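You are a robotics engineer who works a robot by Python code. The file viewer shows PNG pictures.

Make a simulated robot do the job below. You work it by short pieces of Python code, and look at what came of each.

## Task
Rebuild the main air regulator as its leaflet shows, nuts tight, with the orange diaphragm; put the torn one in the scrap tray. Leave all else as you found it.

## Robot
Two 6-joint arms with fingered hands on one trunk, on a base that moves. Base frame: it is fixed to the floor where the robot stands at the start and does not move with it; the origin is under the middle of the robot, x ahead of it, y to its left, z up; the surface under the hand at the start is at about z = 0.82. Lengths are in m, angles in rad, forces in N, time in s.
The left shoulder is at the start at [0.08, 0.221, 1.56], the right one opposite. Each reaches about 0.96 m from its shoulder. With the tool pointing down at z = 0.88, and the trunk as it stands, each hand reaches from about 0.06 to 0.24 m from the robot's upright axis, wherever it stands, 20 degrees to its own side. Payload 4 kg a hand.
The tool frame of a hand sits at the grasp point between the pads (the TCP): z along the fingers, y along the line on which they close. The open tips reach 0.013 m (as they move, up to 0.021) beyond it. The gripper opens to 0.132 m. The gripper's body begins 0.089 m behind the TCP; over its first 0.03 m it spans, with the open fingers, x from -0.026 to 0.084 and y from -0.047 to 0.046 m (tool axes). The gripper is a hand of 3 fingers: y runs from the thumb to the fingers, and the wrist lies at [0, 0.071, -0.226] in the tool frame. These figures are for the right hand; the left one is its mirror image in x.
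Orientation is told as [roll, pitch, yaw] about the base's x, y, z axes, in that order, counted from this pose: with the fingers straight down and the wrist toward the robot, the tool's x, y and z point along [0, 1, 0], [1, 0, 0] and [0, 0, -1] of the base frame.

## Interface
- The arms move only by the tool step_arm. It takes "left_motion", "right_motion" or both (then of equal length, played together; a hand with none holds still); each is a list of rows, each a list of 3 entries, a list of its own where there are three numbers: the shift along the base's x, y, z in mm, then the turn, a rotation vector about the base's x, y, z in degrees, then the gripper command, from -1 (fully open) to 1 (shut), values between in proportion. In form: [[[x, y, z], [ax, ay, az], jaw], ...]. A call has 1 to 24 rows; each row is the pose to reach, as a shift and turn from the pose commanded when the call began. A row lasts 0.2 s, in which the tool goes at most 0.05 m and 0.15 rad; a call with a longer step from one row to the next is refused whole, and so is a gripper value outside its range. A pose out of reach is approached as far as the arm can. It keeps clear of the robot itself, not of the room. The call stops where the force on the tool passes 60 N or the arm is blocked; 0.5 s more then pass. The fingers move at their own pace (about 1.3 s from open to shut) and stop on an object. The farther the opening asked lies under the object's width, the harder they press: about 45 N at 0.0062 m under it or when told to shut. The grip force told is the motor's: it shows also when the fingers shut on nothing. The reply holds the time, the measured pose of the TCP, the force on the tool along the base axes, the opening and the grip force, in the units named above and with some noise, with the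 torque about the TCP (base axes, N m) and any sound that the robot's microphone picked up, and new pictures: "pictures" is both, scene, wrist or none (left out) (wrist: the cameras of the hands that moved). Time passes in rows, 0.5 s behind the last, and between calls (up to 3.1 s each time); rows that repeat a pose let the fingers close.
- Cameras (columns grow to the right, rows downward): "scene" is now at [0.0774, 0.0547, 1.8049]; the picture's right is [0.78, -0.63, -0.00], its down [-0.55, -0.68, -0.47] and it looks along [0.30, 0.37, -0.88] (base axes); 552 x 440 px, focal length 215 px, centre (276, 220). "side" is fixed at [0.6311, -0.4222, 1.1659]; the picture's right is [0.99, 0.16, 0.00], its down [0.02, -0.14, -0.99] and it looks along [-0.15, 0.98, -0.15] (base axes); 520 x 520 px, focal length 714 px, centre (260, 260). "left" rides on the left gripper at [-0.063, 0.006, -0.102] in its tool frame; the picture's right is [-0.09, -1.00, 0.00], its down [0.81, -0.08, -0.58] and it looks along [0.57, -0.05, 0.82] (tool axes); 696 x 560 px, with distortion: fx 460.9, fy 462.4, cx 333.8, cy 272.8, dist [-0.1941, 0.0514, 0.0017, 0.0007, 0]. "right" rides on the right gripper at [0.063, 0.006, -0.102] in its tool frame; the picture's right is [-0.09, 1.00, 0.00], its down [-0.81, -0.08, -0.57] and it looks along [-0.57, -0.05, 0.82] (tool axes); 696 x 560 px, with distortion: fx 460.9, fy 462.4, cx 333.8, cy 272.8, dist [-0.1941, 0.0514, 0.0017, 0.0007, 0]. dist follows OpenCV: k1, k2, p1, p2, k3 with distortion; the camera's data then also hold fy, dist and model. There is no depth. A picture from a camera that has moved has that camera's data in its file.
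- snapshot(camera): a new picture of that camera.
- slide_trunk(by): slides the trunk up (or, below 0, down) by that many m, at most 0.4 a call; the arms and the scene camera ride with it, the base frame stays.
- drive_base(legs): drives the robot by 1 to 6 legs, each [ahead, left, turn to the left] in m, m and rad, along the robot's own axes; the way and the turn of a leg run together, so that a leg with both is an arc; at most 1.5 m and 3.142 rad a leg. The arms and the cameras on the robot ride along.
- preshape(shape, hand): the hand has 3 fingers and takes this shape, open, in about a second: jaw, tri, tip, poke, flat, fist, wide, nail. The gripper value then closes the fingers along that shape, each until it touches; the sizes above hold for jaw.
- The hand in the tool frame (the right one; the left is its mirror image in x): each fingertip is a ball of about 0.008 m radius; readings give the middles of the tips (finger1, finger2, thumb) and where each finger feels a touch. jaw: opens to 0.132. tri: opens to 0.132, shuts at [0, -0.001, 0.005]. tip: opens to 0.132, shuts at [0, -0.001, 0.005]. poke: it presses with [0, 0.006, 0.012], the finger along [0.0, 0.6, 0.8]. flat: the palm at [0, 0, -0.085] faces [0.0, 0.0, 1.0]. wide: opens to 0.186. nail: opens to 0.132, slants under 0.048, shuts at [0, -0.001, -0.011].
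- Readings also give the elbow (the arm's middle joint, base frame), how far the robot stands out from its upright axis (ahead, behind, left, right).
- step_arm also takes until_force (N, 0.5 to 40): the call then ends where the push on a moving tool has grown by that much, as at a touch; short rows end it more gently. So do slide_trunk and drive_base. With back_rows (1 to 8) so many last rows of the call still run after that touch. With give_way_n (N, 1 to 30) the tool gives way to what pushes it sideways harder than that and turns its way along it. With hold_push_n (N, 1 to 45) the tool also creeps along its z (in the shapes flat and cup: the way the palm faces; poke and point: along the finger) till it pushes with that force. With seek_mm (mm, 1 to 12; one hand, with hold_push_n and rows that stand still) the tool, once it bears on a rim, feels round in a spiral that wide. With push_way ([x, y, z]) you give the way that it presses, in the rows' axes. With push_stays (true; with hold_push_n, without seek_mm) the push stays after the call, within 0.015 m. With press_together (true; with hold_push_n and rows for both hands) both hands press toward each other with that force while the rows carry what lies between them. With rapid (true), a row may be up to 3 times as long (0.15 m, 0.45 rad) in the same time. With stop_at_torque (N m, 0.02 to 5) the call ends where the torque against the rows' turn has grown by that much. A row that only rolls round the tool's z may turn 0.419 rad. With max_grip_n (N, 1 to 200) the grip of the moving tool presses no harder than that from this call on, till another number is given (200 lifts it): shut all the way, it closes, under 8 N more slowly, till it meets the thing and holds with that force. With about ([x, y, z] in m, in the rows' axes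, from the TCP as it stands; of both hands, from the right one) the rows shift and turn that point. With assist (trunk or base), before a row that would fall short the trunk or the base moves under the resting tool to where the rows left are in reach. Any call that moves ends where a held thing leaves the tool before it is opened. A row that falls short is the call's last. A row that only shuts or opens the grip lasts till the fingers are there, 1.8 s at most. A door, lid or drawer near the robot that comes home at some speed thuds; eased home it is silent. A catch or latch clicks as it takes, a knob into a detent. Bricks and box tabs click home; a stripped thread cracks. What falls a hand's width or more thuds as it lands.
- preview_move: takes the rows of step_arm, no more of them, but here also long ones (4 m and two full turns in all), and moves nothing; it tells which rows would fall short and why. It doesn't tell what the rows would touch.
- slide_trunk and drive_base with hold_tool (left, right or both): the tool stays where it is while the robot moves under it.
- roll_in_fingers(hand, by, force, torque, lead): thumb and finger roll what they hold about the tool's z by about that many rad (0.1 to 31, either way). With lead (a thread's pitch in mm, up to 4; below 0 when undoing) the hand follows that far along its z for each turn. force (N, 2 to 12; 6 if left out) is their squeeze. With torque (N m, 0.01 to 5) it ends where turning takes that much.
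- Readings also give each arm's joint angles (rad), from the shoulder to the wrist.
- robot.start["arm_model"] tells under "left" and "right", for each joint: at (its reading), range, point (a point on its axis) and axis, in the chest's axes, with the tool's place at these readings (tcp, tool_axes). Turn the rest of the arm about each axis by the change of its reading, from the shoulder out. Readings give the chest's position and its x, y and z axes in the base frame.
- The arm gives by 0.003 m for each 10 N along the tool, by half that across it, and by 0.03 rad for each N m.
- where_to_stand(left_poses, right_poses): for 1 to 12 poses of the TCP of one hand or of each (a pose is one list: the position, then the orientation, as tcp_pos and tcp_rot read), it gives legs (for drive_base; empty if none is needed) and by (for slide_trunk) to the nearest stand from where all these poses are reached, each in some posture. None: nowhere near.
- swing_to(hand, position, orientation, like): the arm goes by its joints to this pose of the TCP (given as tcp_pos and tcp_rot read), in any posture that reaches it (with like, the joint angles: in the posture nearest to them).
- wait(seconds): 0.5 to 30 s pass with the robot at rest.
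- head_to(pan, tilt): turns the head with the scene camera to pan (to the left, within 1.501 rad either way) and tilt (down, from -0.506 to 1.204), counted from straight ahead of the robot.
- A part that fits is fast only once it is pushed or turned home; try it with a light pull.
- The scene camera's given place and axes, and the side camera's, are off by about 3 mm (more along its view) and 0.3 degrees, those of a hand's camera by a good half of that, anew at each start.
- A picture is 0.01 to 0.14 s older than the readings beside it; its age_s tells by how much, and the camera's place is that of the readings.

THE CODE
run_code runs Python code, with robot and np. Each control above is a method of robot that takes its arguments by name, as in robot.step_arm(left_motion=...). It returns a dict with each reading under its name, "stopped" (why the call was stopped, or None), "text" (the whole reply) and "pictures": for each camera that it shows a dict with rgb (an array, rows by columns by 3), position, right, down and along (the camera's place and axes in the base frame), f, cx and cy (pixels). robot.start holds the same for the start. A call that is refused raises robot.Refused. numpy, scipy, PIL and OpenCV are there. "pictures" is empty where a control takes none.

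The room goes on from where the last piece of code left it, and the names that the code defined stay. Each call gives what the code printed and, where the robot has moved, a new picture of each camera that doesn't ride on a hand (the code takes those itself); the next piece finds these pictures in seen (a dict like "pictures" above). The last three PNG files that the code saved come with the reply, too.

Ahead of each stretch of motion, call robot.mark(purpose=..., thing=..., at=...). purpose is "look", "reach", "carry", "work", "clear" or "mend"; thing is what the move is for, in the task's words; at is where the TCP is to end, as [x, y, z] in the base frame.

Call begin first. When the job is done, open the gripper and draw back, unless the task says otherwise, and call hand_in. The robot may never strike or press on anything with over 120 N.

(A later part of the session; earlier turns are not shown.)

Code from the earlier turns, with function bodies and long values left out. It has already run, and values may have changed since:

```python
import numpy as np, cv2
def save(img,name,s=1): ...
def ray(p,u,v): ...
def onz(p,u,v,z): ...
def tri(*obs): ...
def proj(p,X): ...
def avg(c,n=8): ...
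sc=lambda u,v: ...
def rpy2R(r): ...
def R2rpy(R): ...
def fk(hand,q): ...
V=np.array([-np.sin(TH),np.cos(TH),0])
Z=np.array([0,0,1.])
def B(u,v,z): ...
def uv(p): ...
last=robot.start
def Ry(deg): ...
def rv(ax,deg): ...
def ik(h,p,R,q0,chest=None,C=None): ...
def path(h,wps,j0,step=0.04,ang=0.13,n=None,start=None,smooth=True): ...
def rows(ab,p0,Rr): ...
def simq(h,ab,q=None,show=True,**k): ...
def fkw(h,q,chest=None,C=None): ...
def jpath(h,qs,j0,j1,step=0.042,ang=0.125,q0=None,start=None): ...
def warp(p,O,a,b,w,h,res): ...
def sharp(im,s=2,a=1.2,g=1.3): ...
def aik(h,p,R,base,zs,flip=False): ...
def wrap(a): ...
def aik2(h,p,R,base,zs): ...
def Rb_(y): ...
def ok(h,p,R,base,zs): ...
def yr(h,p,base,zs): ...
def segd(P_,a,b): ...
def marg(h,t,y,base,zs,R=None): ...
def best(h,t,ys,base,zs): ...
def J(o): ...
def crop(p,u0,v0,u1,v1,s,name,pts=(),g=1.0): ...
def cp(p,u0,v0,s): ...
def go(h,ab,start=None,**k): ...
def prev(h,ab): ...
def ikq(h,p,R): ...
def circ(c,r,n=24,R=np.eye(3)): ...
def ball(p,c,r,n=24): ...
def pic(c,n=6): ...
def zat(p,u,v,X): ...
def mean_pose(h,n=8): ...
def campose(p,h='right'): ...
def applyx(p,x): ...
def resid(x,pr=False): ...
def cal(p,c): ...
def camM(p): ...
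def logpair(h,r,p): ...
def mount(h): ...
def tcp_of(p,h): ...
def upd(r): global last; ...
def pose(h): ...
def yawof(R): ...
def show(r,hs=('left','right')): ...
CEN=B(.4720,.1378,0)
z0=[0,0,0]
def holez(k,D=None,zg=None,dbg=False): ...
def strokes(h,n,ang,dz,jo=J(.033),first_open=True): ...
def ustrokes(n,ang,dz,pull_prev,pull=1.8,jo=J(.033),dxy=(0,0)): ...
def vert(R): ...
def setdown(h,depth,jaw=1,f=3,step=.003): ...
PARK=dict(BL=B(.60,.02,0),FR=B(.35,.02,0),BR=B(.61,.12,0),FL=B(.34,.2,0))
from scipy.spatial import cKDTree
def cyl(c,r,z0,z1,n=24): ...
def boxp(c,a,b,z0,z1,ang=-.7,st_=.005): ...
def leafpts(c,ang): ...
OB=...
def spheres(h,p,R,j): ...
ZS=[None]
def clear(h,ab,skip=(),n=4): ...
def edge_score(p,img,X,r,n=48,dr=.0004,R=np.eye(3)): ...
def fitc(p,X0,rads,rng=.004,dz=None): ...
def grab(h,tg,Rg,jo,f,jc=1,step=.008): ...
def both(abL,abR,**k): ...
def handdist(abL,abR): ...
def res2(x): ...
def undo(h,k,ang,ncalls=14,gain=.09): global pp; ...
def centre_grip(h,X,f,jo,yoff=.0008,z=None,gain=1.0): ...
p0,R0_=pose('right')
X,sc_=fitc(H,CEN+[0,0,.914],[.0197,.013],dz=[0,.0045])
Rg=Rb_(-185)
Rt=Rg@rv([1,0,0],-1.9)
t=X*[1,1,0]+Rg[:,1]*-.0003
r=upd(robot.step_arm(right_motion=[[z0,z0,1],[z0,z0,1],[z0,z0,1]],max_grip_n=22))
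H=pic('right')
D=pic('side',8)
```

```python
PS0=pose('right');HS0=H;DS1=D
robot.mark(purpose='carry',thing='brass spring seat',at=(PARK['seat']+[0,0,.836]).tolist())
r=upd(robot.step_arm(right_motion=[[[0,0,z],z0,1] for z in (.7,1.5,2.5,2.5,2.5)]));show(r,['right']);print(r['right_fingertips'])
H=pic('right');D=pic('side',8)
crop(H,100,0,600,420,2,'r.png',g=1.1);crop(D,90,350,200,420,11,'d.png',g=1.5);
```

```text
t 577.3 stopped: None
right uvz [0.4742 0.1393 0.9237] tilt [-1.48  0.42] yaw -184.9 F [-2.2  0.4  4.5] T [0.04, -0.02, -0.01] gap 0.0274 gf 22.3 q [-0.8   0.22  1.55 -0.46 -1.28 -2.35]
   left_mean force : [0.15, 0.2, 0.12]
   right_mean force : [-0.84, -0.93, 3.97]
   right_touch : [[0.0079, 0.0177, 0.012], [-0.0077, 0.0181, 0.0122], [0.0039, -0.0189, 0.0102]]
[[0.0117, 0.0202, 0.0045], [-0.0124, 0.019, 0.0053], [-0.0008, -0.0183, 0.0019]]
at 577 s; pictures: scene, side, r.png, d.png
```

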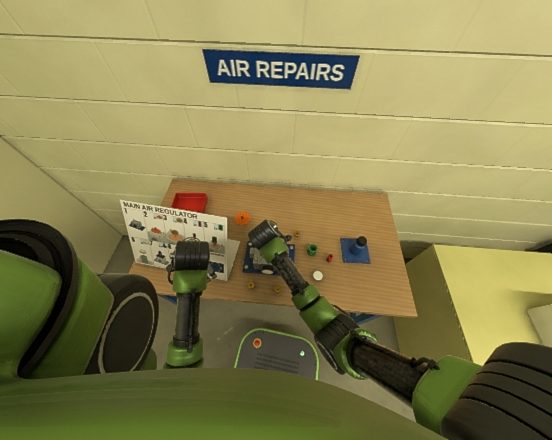

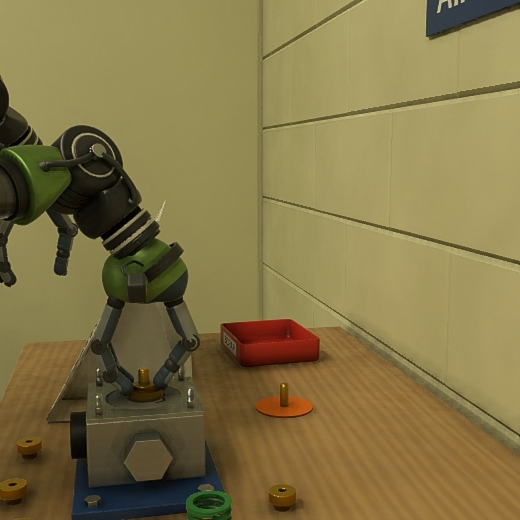

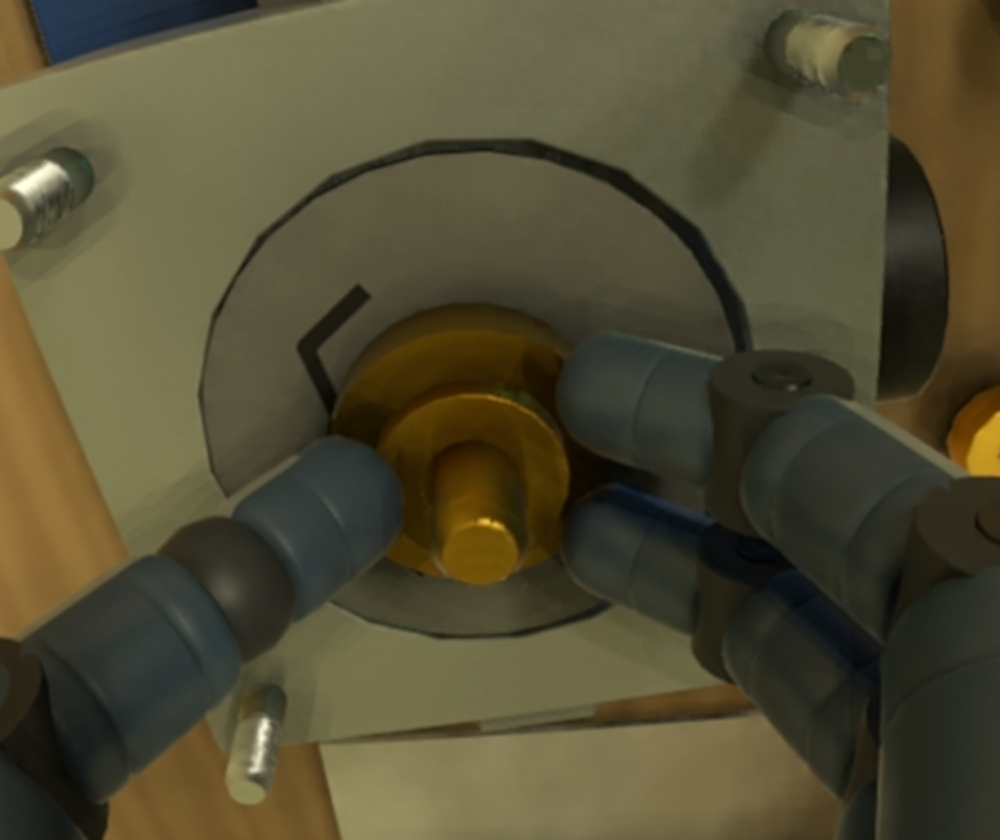

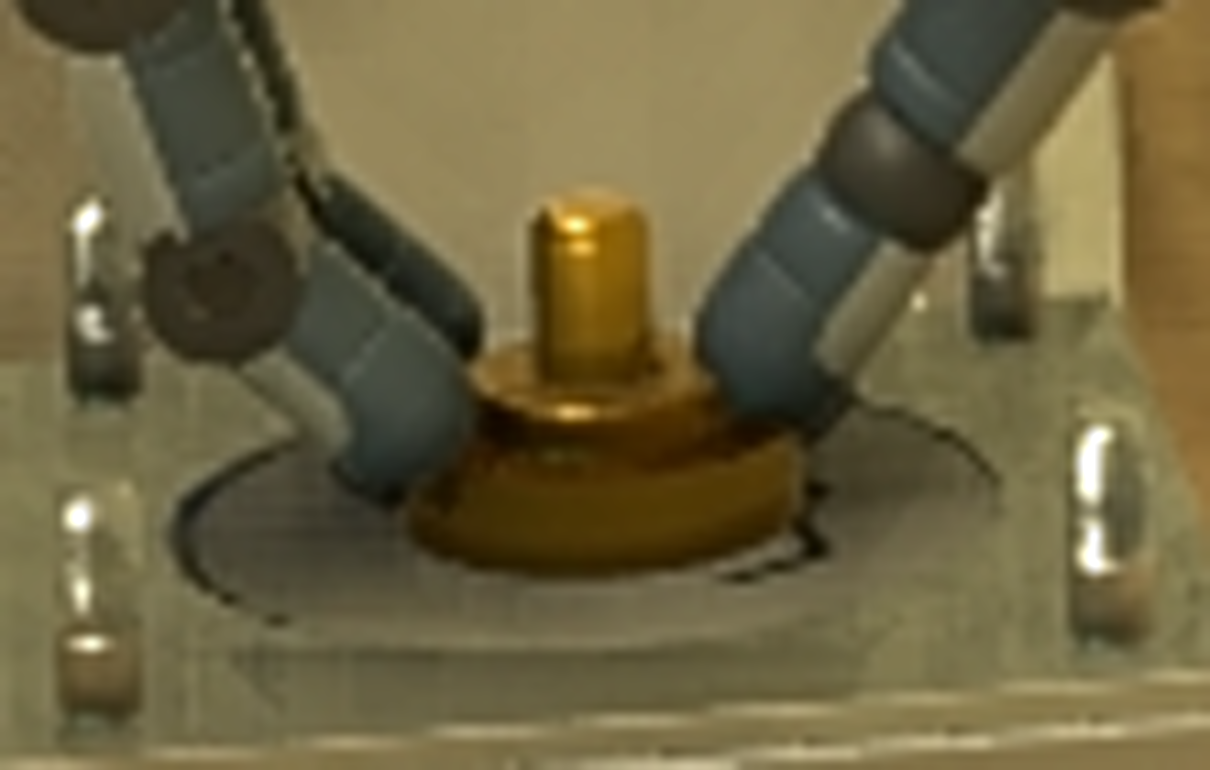

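```python
r=upd(robot.step_arm(right_motion=[[[0,0,z],z0,1] for z in (1,2,3.5,5,5,5)]));show(r,['right']);print(r['right_fingertips'])
H=pic('right');D=pic('side',8)
crop(H,100,0,600,420,2,'r.png',g=1.1);crop(D,90,350,200,420,11,'d.png',g=1.5);
```

```text
t 578.6 stopped: None
right uvz [0.4747 0.1394 0.9262] tilt [-1.76  0.25] yaw -184.9 F [-1.4 -0.1 -1. ] T [-0.01, 0.0, 0.01] gap 0.0262 gf 22.1 q [-0.81  0.22  1.56 -0.46 -1.29 -2.35]
   left_mean force : [0.09, 0.22, 0.49]
   right_mean force : [-0.55, 0.02, -1.7]
   right_touch : [[0.0071, 0.0182, 0.0126], [-0.0074, 0.0173, 0.0137], [0.004, -0.0194, 0.0118]]
[[0.0124, 0.0198, 0.0038], [-0.0123, 0.0187, 0.0044], [-0.0008, -0.0183, 0.0019]]
at 579 s; pictures: scene, side, r.png, d.png
```

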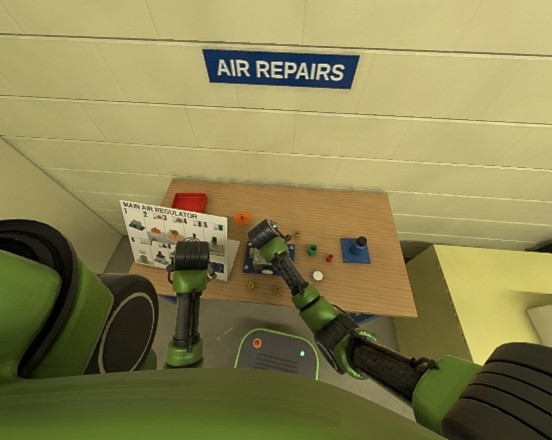

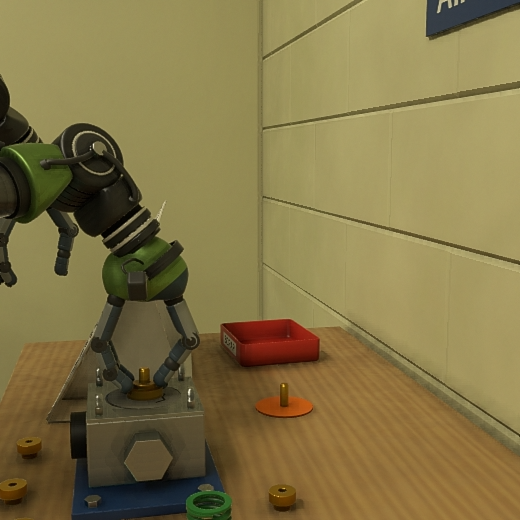

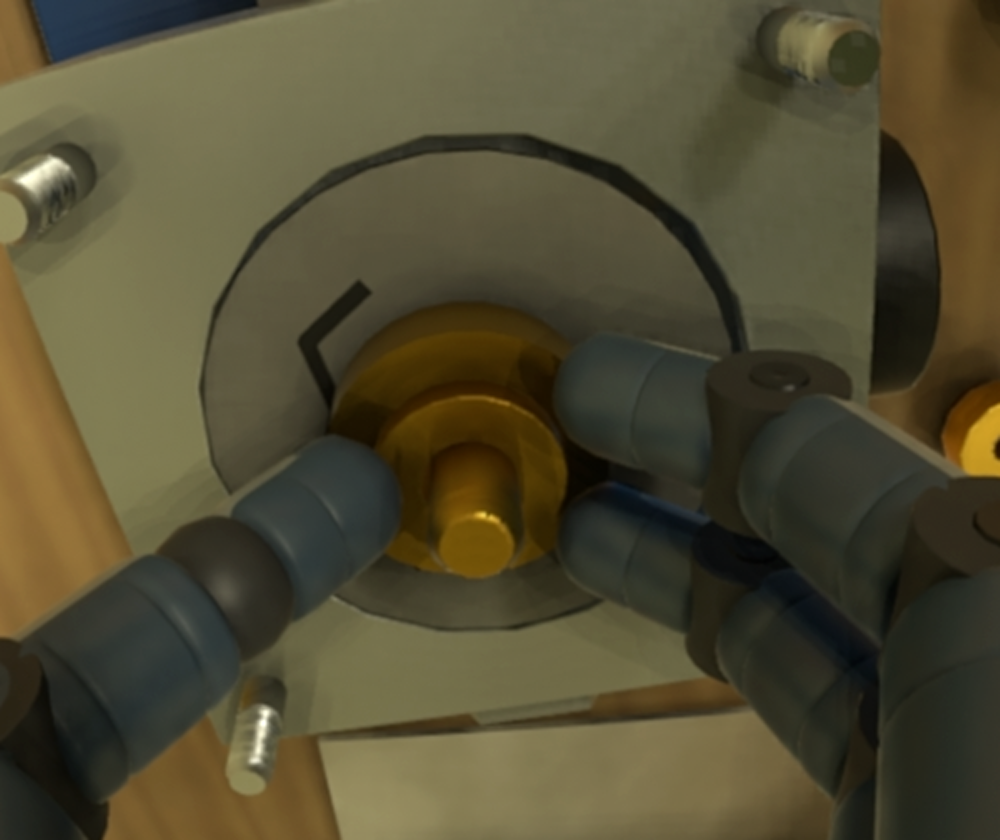

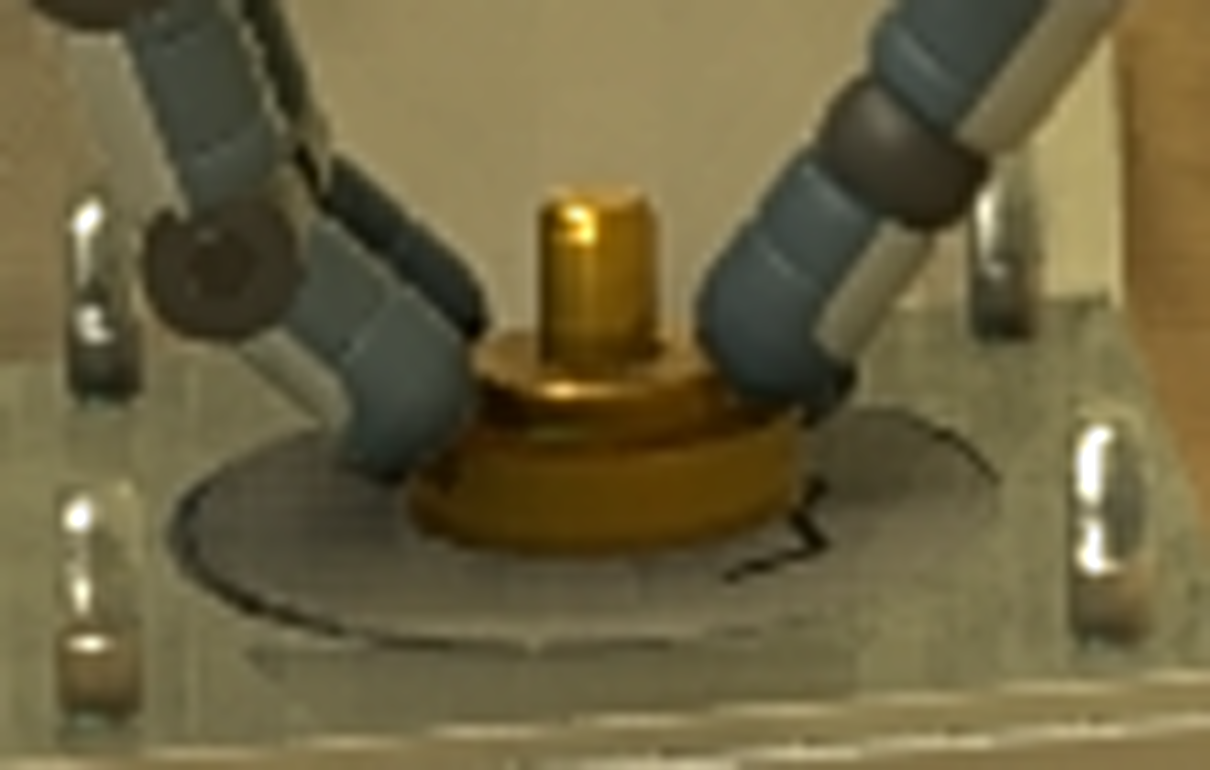

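```python
HS1=H
e=B(-1.3,-.5,0)
r=upd(robot.step_arm(right_motion=[[(e*min(1,z/4)+[0,0,z]).round(2).tolist(),z0,1] for z in (1.5,3,5,7.5,10,13,16,19,22,25,28,31,34,37,39)]));show(r,['right']);print(r['right_fingertips'])
H=pic('right');D=pic('side',8);HL=pic('left')
crop(H,100,0,600,420,2,'r.png',g=1.1);crop(D,90,315,200,420,10,'d.png',g=1.5);
```

```text
t 582.0 stopped: None
right uvz [0.4738 0.1367 0.9654] tilt [-1.75  0.32] yaw -184.9 F [ 0.3 -0.4 -0.9] T [-0.03, -0.03, -0.02] gap 0.0261 gf 22.5 q [-0.81  0.23  1.66 -0.45 -1.39 -2.4 ]
   right_touch : [[0.007, 0.0179, 0.0132], [-0.0068, 0.0183, 0.0141], [0.0043, -0.0188, 0.0124]]
[[0.0121, 0.0188, 0.0038], [-0.0123, 0.0187, 0.0044], [-0.0008, -0.0183, 0.0019]]
at 582 s; pictures: scene, side, r.png, d.png
```

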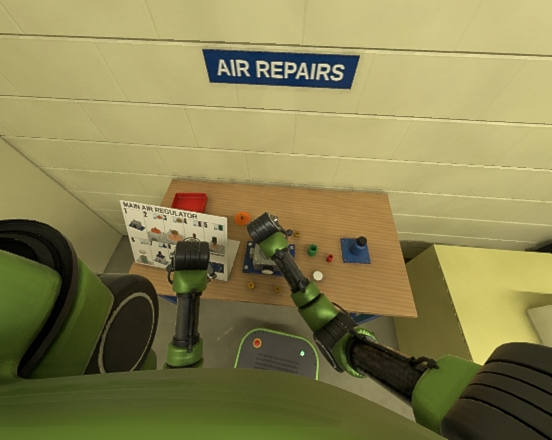

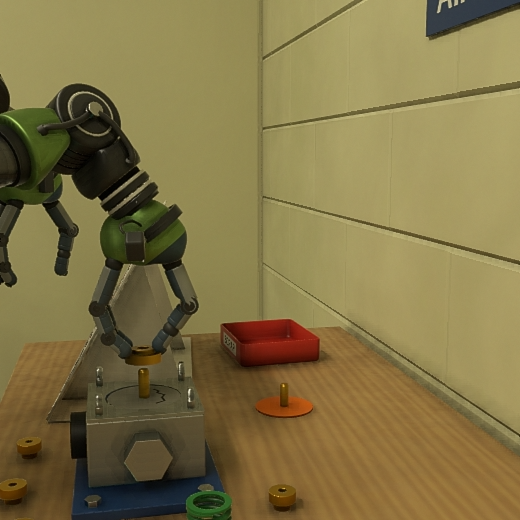

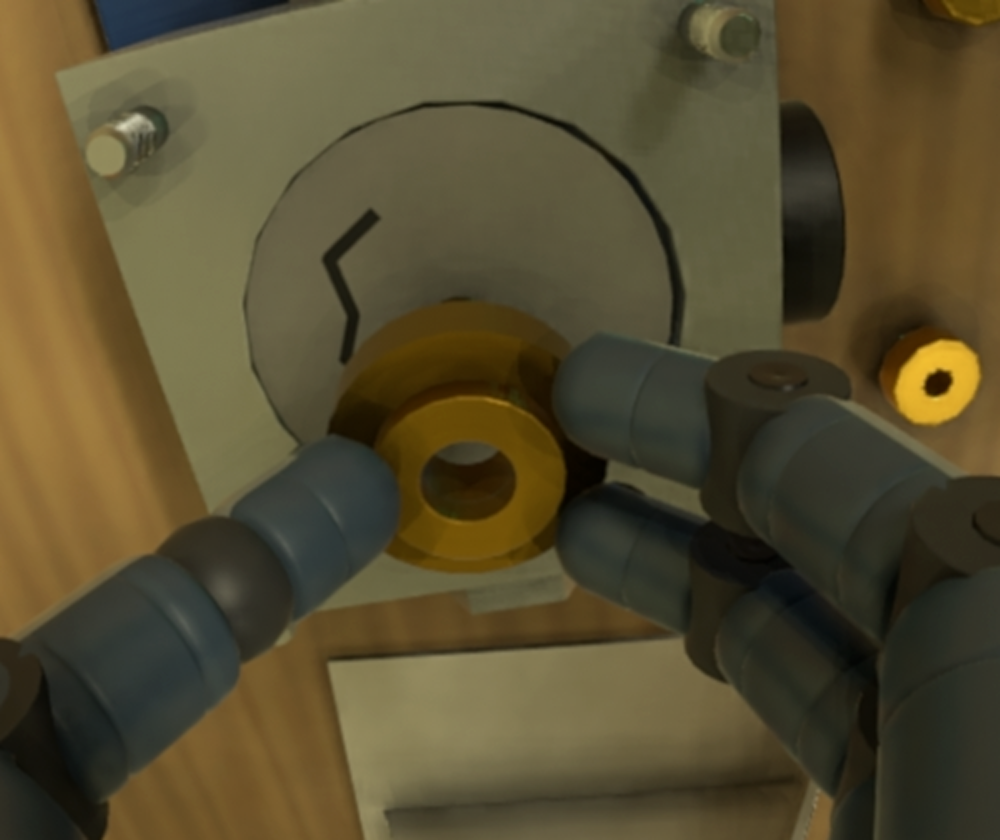

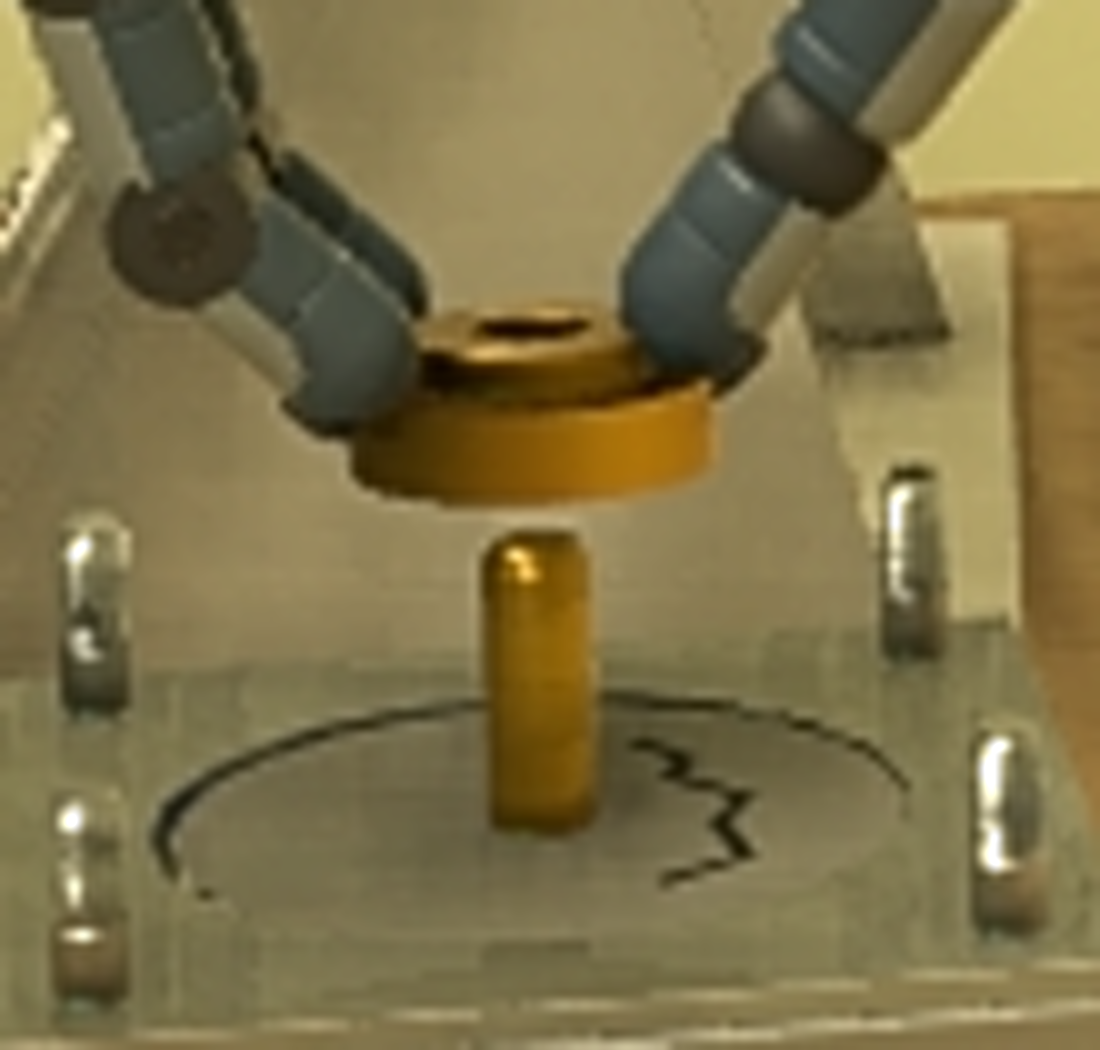

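```python
HS2,HLS2,DS2,PS2=H,HL,D,pose('right')
d10=cp(D,90,315,10);print('stem',uv(onz(*d10(544,822),.9045)),zat(*d10(536,540),CEN),'seat bottom',zat(*d10(534,507),CEN-V*.02))
OB['stack']=cyl(CEN,.006,.905,.9355)
TRAY=B(.7174,.5676,0);OB['tray']=np.array([p for p in boxp(TRAY,.067,.078,.82,.859,ang=3) if max(abs(uv(p-TRAY)[0]),abs(uv(p-TRAY)[1])*.86)>.062])
x,y,hd=last['robot x, y, heading'];base=(x,y,hd);o=[]
for zs in (1.48,1.46,1.44,1.42,1.40):
    ZS[0]=zs
    for yv in range(-160,-60,5):
        for tl in (0,):
            t=(.708,.548,.853);m,a=marg('left',t,yv,base,zs)
            if m>0.03: o.append((clear('left',[(B(*t),Rb_(yv),J(.025))],[k for k in OB if k!='leaf'])[0],zs,yv,round(m,2),a[0].round(2)))
ZS[0]=None
for q_ in sorted(o,key=lambda a:-a[0][0])[:12]: print(q_)
for zs in (1.48,1.44): print(zs,yr('left',B(.673,.291,.85),base,zs),yr('left',CEN+[0,0,.93],base,zs),yr('left',CEN+[0,0,.98],base,zs))
```

```text
stem [0.4729 0.1345 0.9045] 0.9354504437522961 seat bottom 0.945117278493913
((0.026, 'leaf', 'fore', 0), 1.46, -110, np.float64(0.06), array([ 0.44,  0.82,  0.39, -0.72, -0.88, -1.86]))
((0.025, 'leaf', 'fore', 0), 1.48, -125, np.float64(0.06), array([ 0.46,  0.79,  0.38, -0.64, -0.68, -2.12]))
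((0.02, 'leaf', 'fore', 0), 1.44, -100, np.float64(0.09), array([ 0.43,  0.83,  0.43, -0.73, -1.03, -1.74]))
((0.019, 'leaf', 'fore', 0), 1.42, -90, np.float64(0.09), array([ 0.42,  0.87,  0.43, -0.73, -1.17, -1.62]))
((0.019, 'leaf', 'fore', 0), 1.4, -80, np.float64(0.06), array([ 0.42,  0.92,  0.38, -0.73, -1.29, -1.49]))
((0.018, 'leaf', 'fore', 0), 1.48, -130, np.float64(0.11), array([ 0.47,  0.75,  0.45, -0.55, -0.66, -2.27]))
((0.017, 'leaf', 'fore', 0), 1.46, -115, np.float64(0.13), array([ 0.45,  0.77,  0.48, -0.66, -0.86, -1.99]))
((0.013, 'leaf', 'fore', 0), 1.48, -135, np.float64(0.14), array([ 0.48,  0.73,  0.5 , -0.47, -0.64, -2.42]))
((0.011, 'leaf', 'fore', 0), 1.44, -105, np.float64(0.16), array([ 0.43,  0.78,  0.53, -0.69, -1.01, -1.86]))
((0.01, 'leaf', 'fore', 0), 1.46, -120, np.float64(0.18), array([ 0.45,  0.74,  0.55, -0.61, -0.83, -2.11]))
((0.009, 'leaf', 'fore', 0), 1.48, -140, np.float64(0.17), array([ 0.49,  0.71,  0.54, -0.37, -0.61, -2.58]))
((0.008, 'leaf', 'fore', 0), 1.42, -95, np.float64(0.16), array([ 0.43,  0.81,  0.53, -0.71, -1.15, -1.73]))
1.48 [(-270, -190), (-170, -75), (75, 90)] [(-270, -215), (-190, -105), (60, 90)] [(-270, -215), (-190, -115), (70, 90)]
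1.44 [(-270, -190), (-170, -45), (45, 90)] [(-270, -215), (-190, -115), (70, 90)] [(-270, -215), (-190, -125), (80, 90)]
at 582 s; pictures: none, as the robot has not moved
```

```python
p0,R0_=pose('right');Rs=rv(Z,-12)@R0_
HOLD=B(.385,-.15,.8455)
abR=path('right',[(B(.465,.07,.968),rv(Z,-1)@R0_,1),(B(.425,-.04,.945),rv(Z,-6)@R0_,1),(B(.39,-.135,.885),Rs,1),(HOLD,Rs,1)],1,step=.02)
pl,Rl=pose('left');Rg=Rb_(-150);ST=B(.473,.137,0)
abL=[(pl,Rl,J(.07))]*7+path('left',[(B(.385,.245,1.0),Rb_(-146),J(.05)),(ST+B(-.012,.014,.972),Rg,J(.034)),(ST+[0,0,.957],Rg,J(.032))],J(.07),step=.028)
c1,c2,hd_=clear('left',abL),clear('right',abR),handdist(abL,abR);t=robot.preview_move(**both(abL,abR))['text'];print(len(abR),len(abL),c1,c2,hd_,t[:80])
if t.startswith('every') and c1[0][0]>.005 and c2[0][0]>.005 and hd_[0]>.03:
    robot.mark(purpose='reach',thing='torn diaphragm',at=(ST+[0,0,.93]).tolist())
    r=upd(robot.step_arm(**both(abL,abR)));show(r)
    HL=pic('left');H=pic('right');D=pic('side',8)
    X,sc_=fitc(HL,ST+[0,0,.9045],[.0395]);print(uv(X),sc_,pose('left')[1].T@(X-pose('left')[0]))
    crop(HL,80,0,600,440,2.2,'l.png',[circ(X,.0395),circ(X+[0,0,.031],.0048,12)],g=1.2);crop(H,100,0,600,420,2,'r.png',g=1.1);
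```

```text
20 18 [(0.016, 'stack', 'tip', 17), (0.036, 'leaf', 'k2', 11), (0.037, 'studs', 'tip', 17), (0.039, 'body', 'tip', 17)] [(0.02, 'stack', 'tip', 0), (0.035, 'studs', 'tip', 3), (0.038, 'cap', 'tip', 18), (0.047, 'body', 'tip', 0)] (np.float64(0.107), 0, 'wrist', 'wrist') every row is in reach
left fingertips at the last pose, as now bent (base frame)
t 587.0 stopped: None
left uvz [0.473  0.1358 0.956 ] tilt [-0.01  0.01] yaw -150.0 F [0.5 0.4 0. ] T [0.0, -0.01, 0.01] gap 0.0316 gf 0.0 q [-0.44 -0.04  1.95 -0.6  -1.54 -2.16]
right uvz [ 0.3832 -0.1499  0.8457] tilt [-1.85  0.57] yaw -197.0 F [ 0.  -0.8 -0.6] T [0.0, 0.01, -0.03] gap 0.0262 gf 21.8 q [-0.18 -0.29  1.87 -0.27 -0.96 -2.7 ]
   right_touch : [[0.0075, 0.0179, 0.0127], [-0.0073, 0.017, 0.0137], [0.0039, -0.0194, 0.0117]]
[0.4737 0.1376 0.9045] 4.9931752666639575 [-0.0012 -0.0015  0.0515]
at 587 s; pictures: scene, side, l.png, r.png
```

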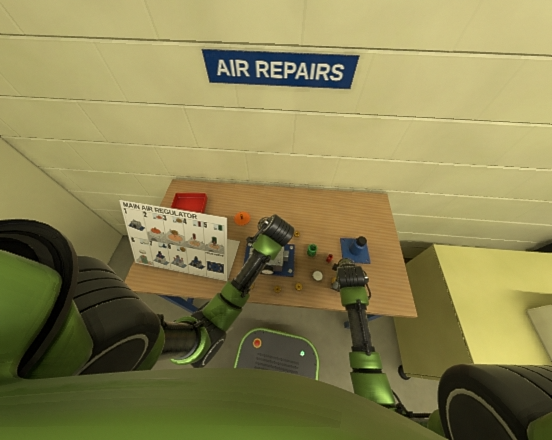

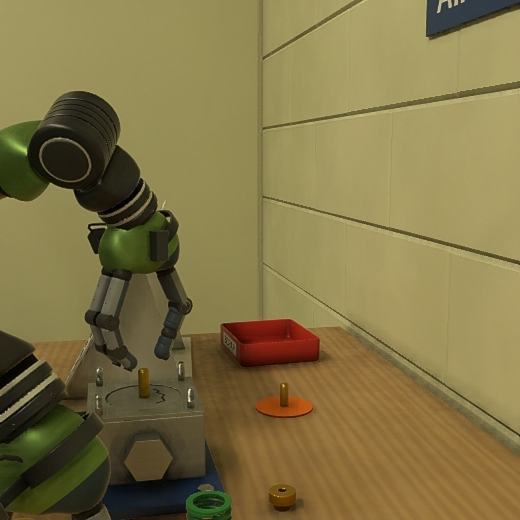

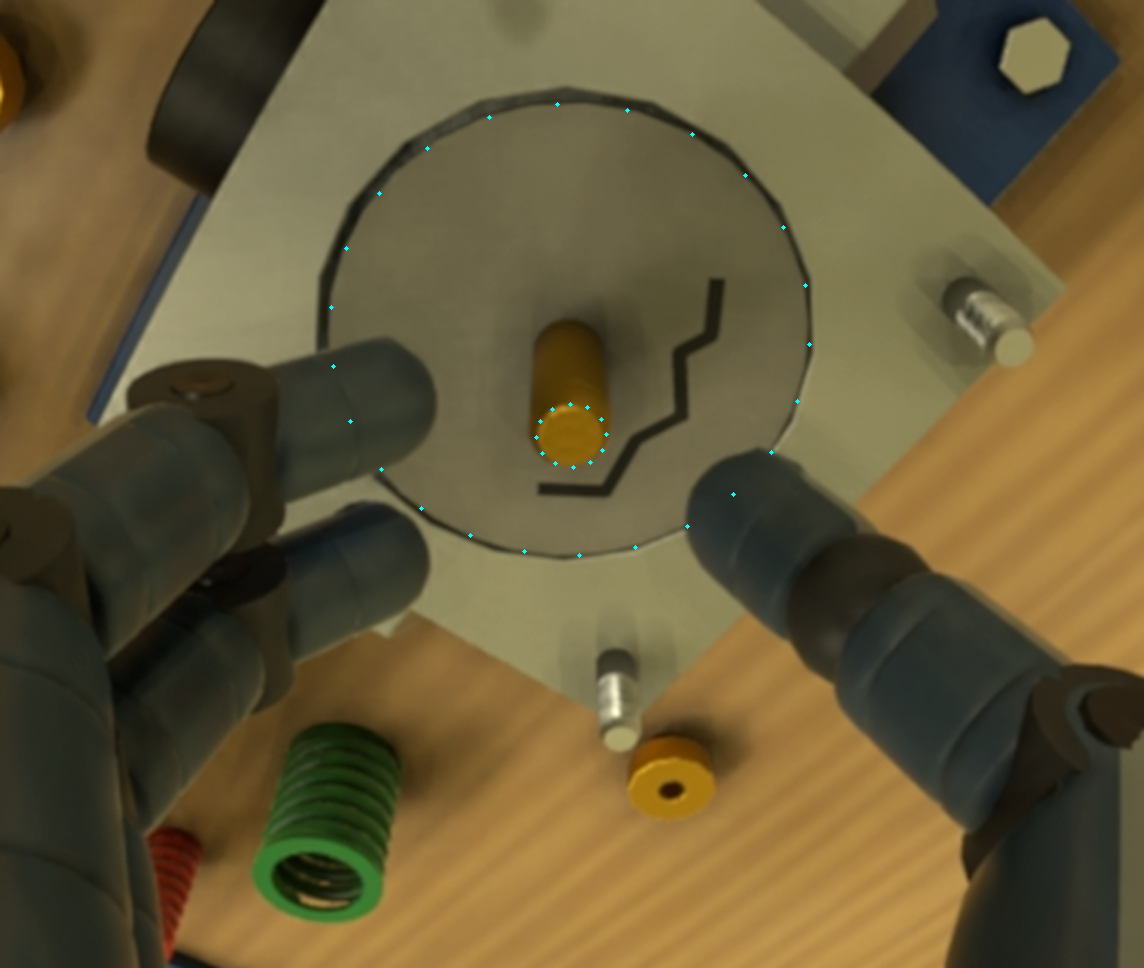

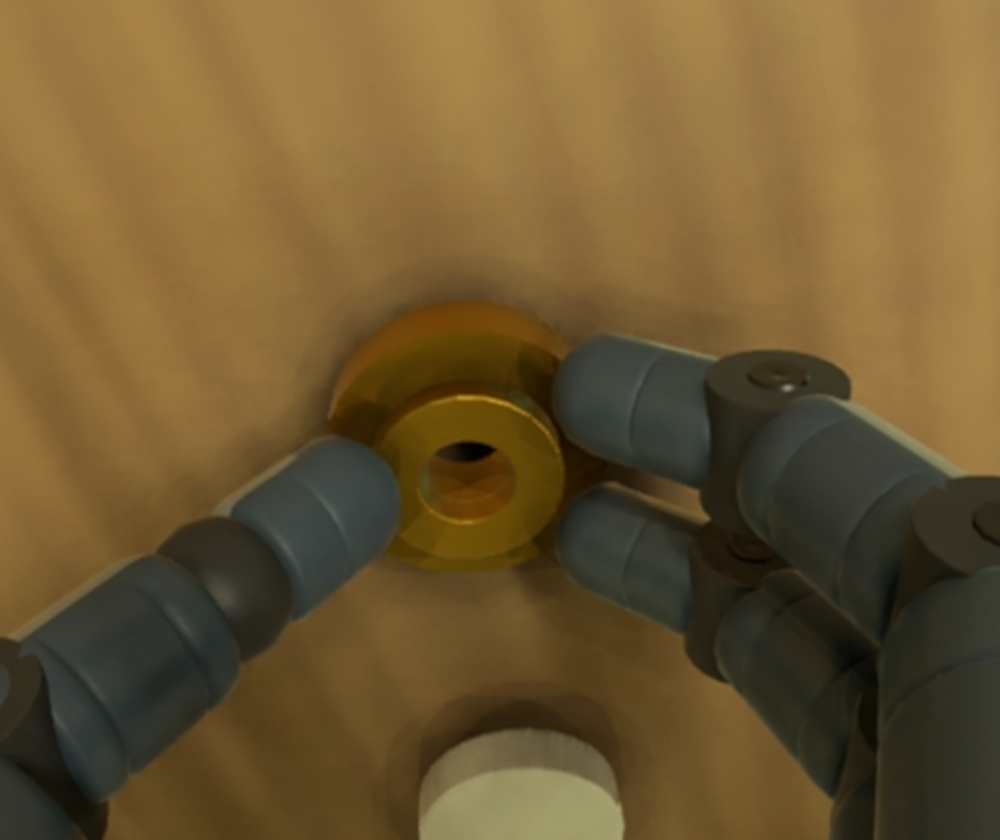

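```python
tg=X*[1,1,0]+[0,0,.930]-.0015*Rg[:,1]
r=grab('left',tg,Rg,J(.02),7,step=.009);show(r,['left']);print(r['left_fingertips'])
HD0=pic('left');PD0=pose('left')
robot.mark(purpose='carry',thing='torn diaphragm',at=B(.712,.553,.86).tolist())
r=upd(robot.step_arm(left_motion=[[[0,0,z],z0,1] for z in (2,6,14,26,38)]));show(r,['left'])
HL=pic('left');D=pic('side',8)
crop(HL,80,0,600,440,2,'l.png',g=1.2);crop(D,80,300,210,420,9,'d.png',g=1.4);
```

```text
t 589.3 stopped: None
left uvz [0.4756 0.1395 0.9304] tilt [-0.01 -0.1 ] yaw -150.0 F [ 0.2  0.  -0.3] T [-0.02, 0.0, -0.01] gap 0.0001 gf 4.6 q [-0.42 -0.05  1.89 -0.6  -1.48 -2.13]
   left_mean force : [-0.12, -0.16, -0.06]
   left_touch : [[-0.0053, 0.0054, 0.0046], [0.0056, 0.0059, 0.0061], [0.0004, -0.0034, 0.0043]]
   right_mean force : [0.23, -0.03, -0.98]
   right_touch : [[0.0064, 0.0177, 0.0134], [-0.0077, 0.018, 0.0144], [0.0032, -0.0201, 0.012]]
[[-0.0123, 0.0074, 0.0051], [0.0129, 0.0081, 0.006], [-0.0005, -0.0101, 0.0033]]
t 590.9 stopped: None
left uvz [0.4735 0.1407 0.9689] tilt [-0.04 -0.07] yaw -150.0 F [-0.9  0.2 -0.4] T [-0.01, 0.0, 0.04] gap 0.0002 gf 4.7 q [-0.42 -0.03  1.98 -0.6  -1.57 -2.19]
   left_touch : [[-0.0058, 0.0051, 0.0051], [0.0052, 0.0056, 0.005], [-0.0005, -0.0011, 0.0047]]
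   right_touch : [[0.0072, 0.0176, 0.0128], [-0.0065, 0.018, 0.0138], [0.0031, -0.0203, 0.0123]]
at 591 s; pictures: scene, side, l.png, d.png
```

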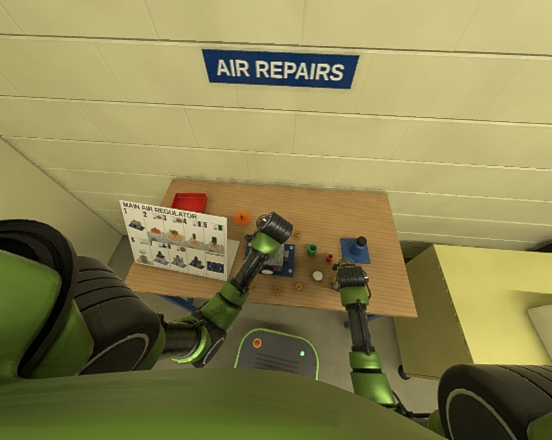

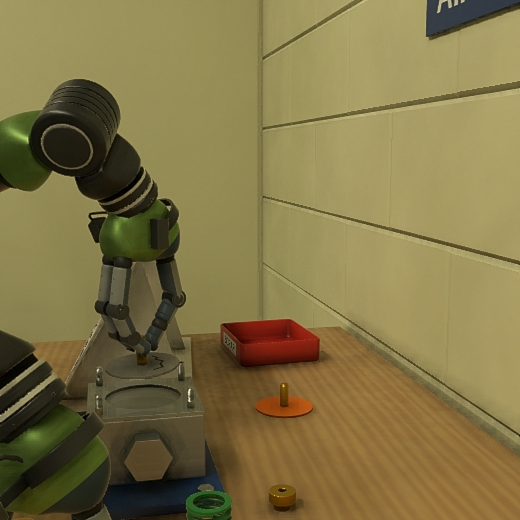

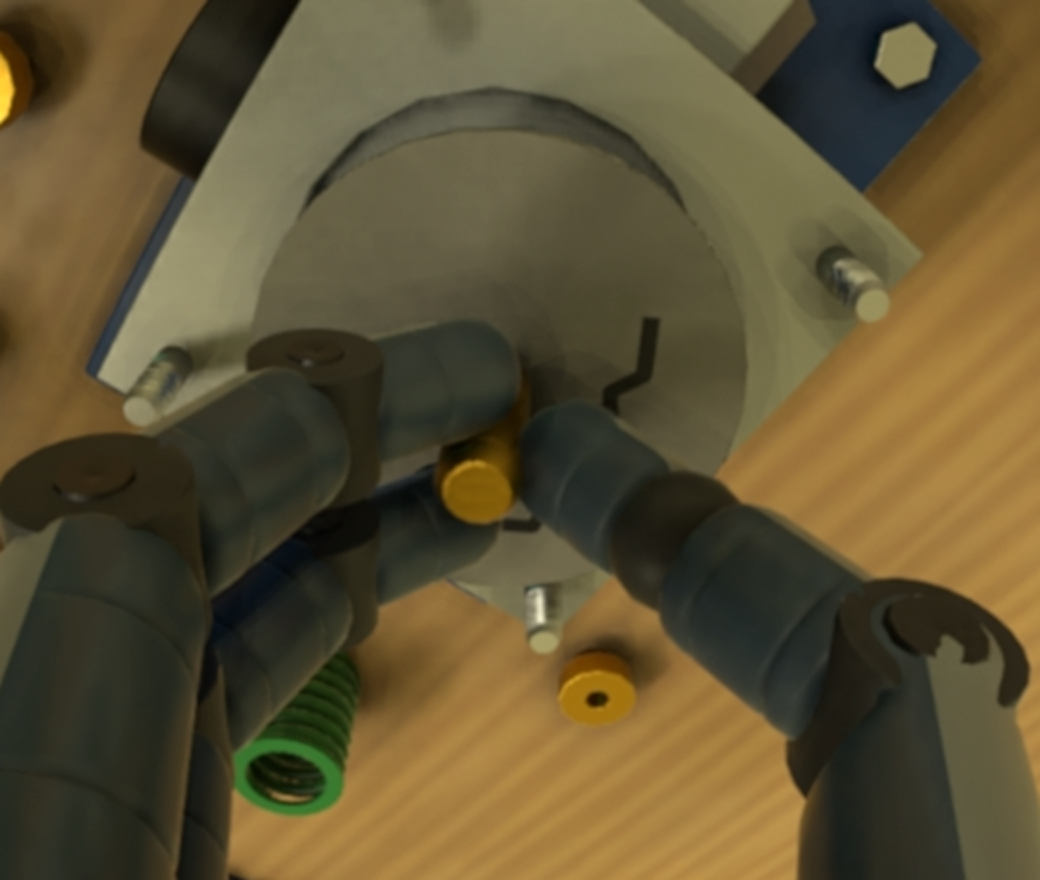

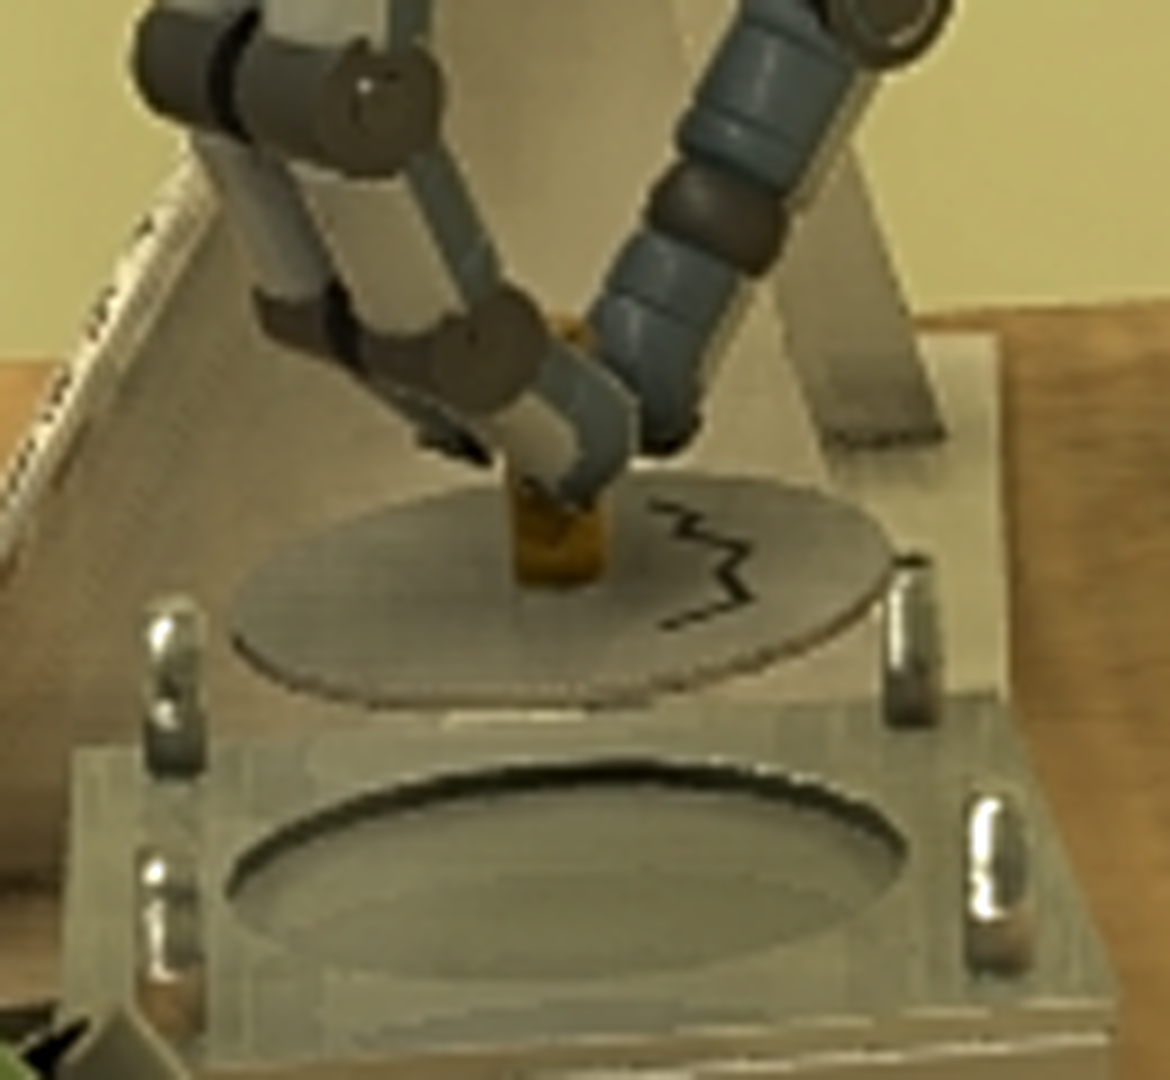

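```python
OB.pop('stack');Rt_=Rb_(-127)
ab=path('left',[(B(.56,.145,1.0),Rb_(-146),1),(B(.665,.24,1.03),Rb_(-136),1),(B(.712,.42,1.02),Rb_(-128),1),(B(.712,.54,.96),Rt_,1),(B(.71,.551,.905),Rt_,1)],1,step=.036)
simq('left',ab)
for i,a in enumerate(ab): print(i,clear('left',[a],n=2))
prev('left',ab)
```

```text
0 [0.49  0.138 0.975] [-0.4   0.02  1.95 -0.59 -1.57 -2.21] 0.0
1 [0.522 0.138 0.987] [-0.36  0.1   1.88 -0.59 -1.58 -2.23] 0.0
2 [0.551 0.142 0.997] [-0.32  0.17  1.82 -0.58 -1.58 -2.24] 0.0
3 [0.576 0.152 1.006] [-0.28  0.23  1.76 -0.58 -1.59 -2.25] 0.0
4 [0.604 0.169 1.015] [-0.23  0.3   1.7  -0.57 -1.58 -2.26] 0.0
5 [0.63  0.191 1.023] [-0.17  0.35  1.64 -0.56 -1.57 -2.28] 0.0
6 [0.652 0.217 1.028] [-0.11  0.4   1.59 -0.56 -1.55 -2.29] 0.0
7 [0.667 0.245 1.03 ] [-0.06  0.43  1.54 -0.55 -1.53 -2.3 ] 0.0
8 [0.677 0.274 1.03 ] [ 0.    0.45  1.51 -0.54 -1.51 -2.32] 0.0
9 [0.687 0.306 1.028] [ 0.06  0.47  1.48 -0.52 -1.48 -2.33] 0.0
10 [0.695 0.338 1.027] [ 0.12  0.49  1.44 -0.51 -1.44 -2.35] 0.0
11 [0.702 0.371 1.025] [ 0.17  0.52  1.39 -0.49 -1.41 -2.37] 0.0
12 [0.709 0.402 1.022] [ 0.23  0.54  1.34 -0.48 -1.37 -2.38] 0.0
13 [0.714 0.432 1.018] [ 0.28  0.57  1.28 -0.47 -1.33 -2.4 ] 0.0
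14 [0.716 0.466 1.009] [ 0.33  0.59  1.22 -0.45 -1.27 -2.43] 0.0
15 [0.715 0.501 0.994] [ 0.39  0.61  1.14 -0.43 -1.2  -2.45] 0.0
16 [0.713 0.528 0.976] [ 0.44  0.63  1.05 -0.42 -1.12 -2.46] 0.0
17 [0.712 0.542 0.955] [ 0.46  0.64  0.97 -0.42 -1.05 -2.45] 0.0
18 [0.711 0.55  0.923] [ 0.47  0.66  0.84 -0.45 -0.94 -2.41] 0.0
19 [0.71  0.551 0.905] [ 0.47  0.68  0.75 -0.47 -0.88 -2.37] 0.0
0 [(0.048, 'studs', 'tip', 0), (0.057, 'body', 'tip', 0)]
1 [(0.052, 'studs', 'tip', 0), (0.068, 'body', 'tip', 0)]
2 [(0.067, 'studs', 'tip', 0), (0.077, 'leaf', 'cam', 0)]
3 [(0.075, 'leaf', 'cam', 0), (0.079, 'studs', 'tip', 0)]
4 [(0.077, 'leaf', 'cam', 0), (0.095, 'studs', 'tip', 0)]
5 [(0.084, 'leaf', 'cam', 0), (0.117, 'studs', 'tip', 0)]
6 [(0.095, 'leaf', 'cam', 0), (0.14, 'studs', 'tip', 0)]
7 [(0.098, 'leaf', 'fore', 0), (0.157, 'studs', 'k2', 0)]
8 [(0.089, 'leaf', 'fore', 0), (0.162, 'new', 'tip', 0)]
9 [(0.081, 'leaf', 'fore', 0), (0.161, 'new', 'tip', 0)]
10 [(0.077, 'leaf', 'fore', 0), (0.161, 'new', 'tip', 0)]
11 [(0.077, 'leaf', 'fore', 0), (0.167, 'new', 'tip', 0)]
12 [(0.077, 'leaf', 'fore', 0), (0.166, 'tray', 'tip', 0)]
13 [(0.078, 'leaf', 'fore', 0), (0.152, 'tray', 'tip', 0)]
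14 [(0.077, 'leaf', 'fore', 0), (0.137, 'tray', 'tip', 0)]
15 [(0.074, 'leaf', 'fore', 0), (0.122, 'tray', 'tip', 0)]
16 [(0.068, 'leaf', 'fore', 0), (0.104, 'tray', 'tip', 0)]
17 [(0.059, 'leaf', 'fore', 0), (0.086, 'tray', 'tip', 0)]
18 [(0.044, 'leaf', 'fore', 0), (0.06, 'tray', 'tip', 0)]
19 [(0.035, 'leaf', 'fore', 0), (0.046, 'tray', 'tip', 0)]
20 every row is in reach
at 591 s; pictures: scene, side
```

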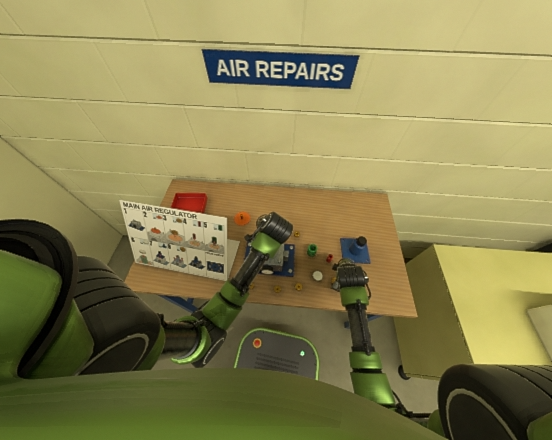

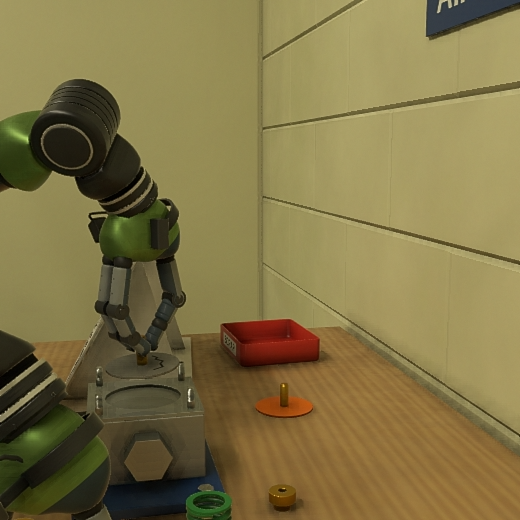

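```python
r=go('left',ab);show(r)
HL=pic('left');D=pic('side',8)
x,y,hd=last['robot x, y, heading'];q=np.array(last['left_joint angles']);_,_,pts=fkw('left',q)
ax=np.array([pts[5]+(pts[4]-pts[5])*t for t in np.linspace(0,1.3,14)]);print('axis dist',cKDTree(OB['leaf']).query(ax)[0].round(3))
crop(HL,0,0,696,560,1.4,'l.png',g=1.2);crop(D,60,110,340,390,4,'d.png',[ax,OB['leaf'][39:2400:40]],g=1.3);
```

```text
t 596.1 stopped: None
left uvz [0.7119 0.5503 0.9034] tilt [0.05 0.17] yaw -127.1 F [-0.1 -0.1  0.1] T [-0.02, 0.03, 0.0] gap 0.0002 gf 4.5 q [ 0.47  0.66  0.8  -0.47 -0.9  -2.38]
right uvz [ 0.3847 -0.1487  0.8446] tilt [-1.91  0.52] yaw -197.0 F [ 0.4  0.1 -2.1] T [-0.03, -0.02, -0.01] gap 0.0262 gf 21.4 q [-0.19 -0.3   1.87 -0.27 -0.96 -2.7 ]
   left_touch : [[-0.0054, 0.0051, 0.0049], [0.0065, 0.0055, 0.0059], [0.0007, -0.0026, 0.0034]]
   right_touch : [[0.0078, 0.018, 0.0133], [-0.0071, 0.0184, 0.0143], [0.0033, -0.0195, 0.0123]]
axis dist [0.141 0.122 0.105 0.089 0.076 0.066 0.063 0.066 0.075 0.088 0.103 0.12
 0.139 0.157]
at 596 s; pictures: scene, side, l.png, d.png
```

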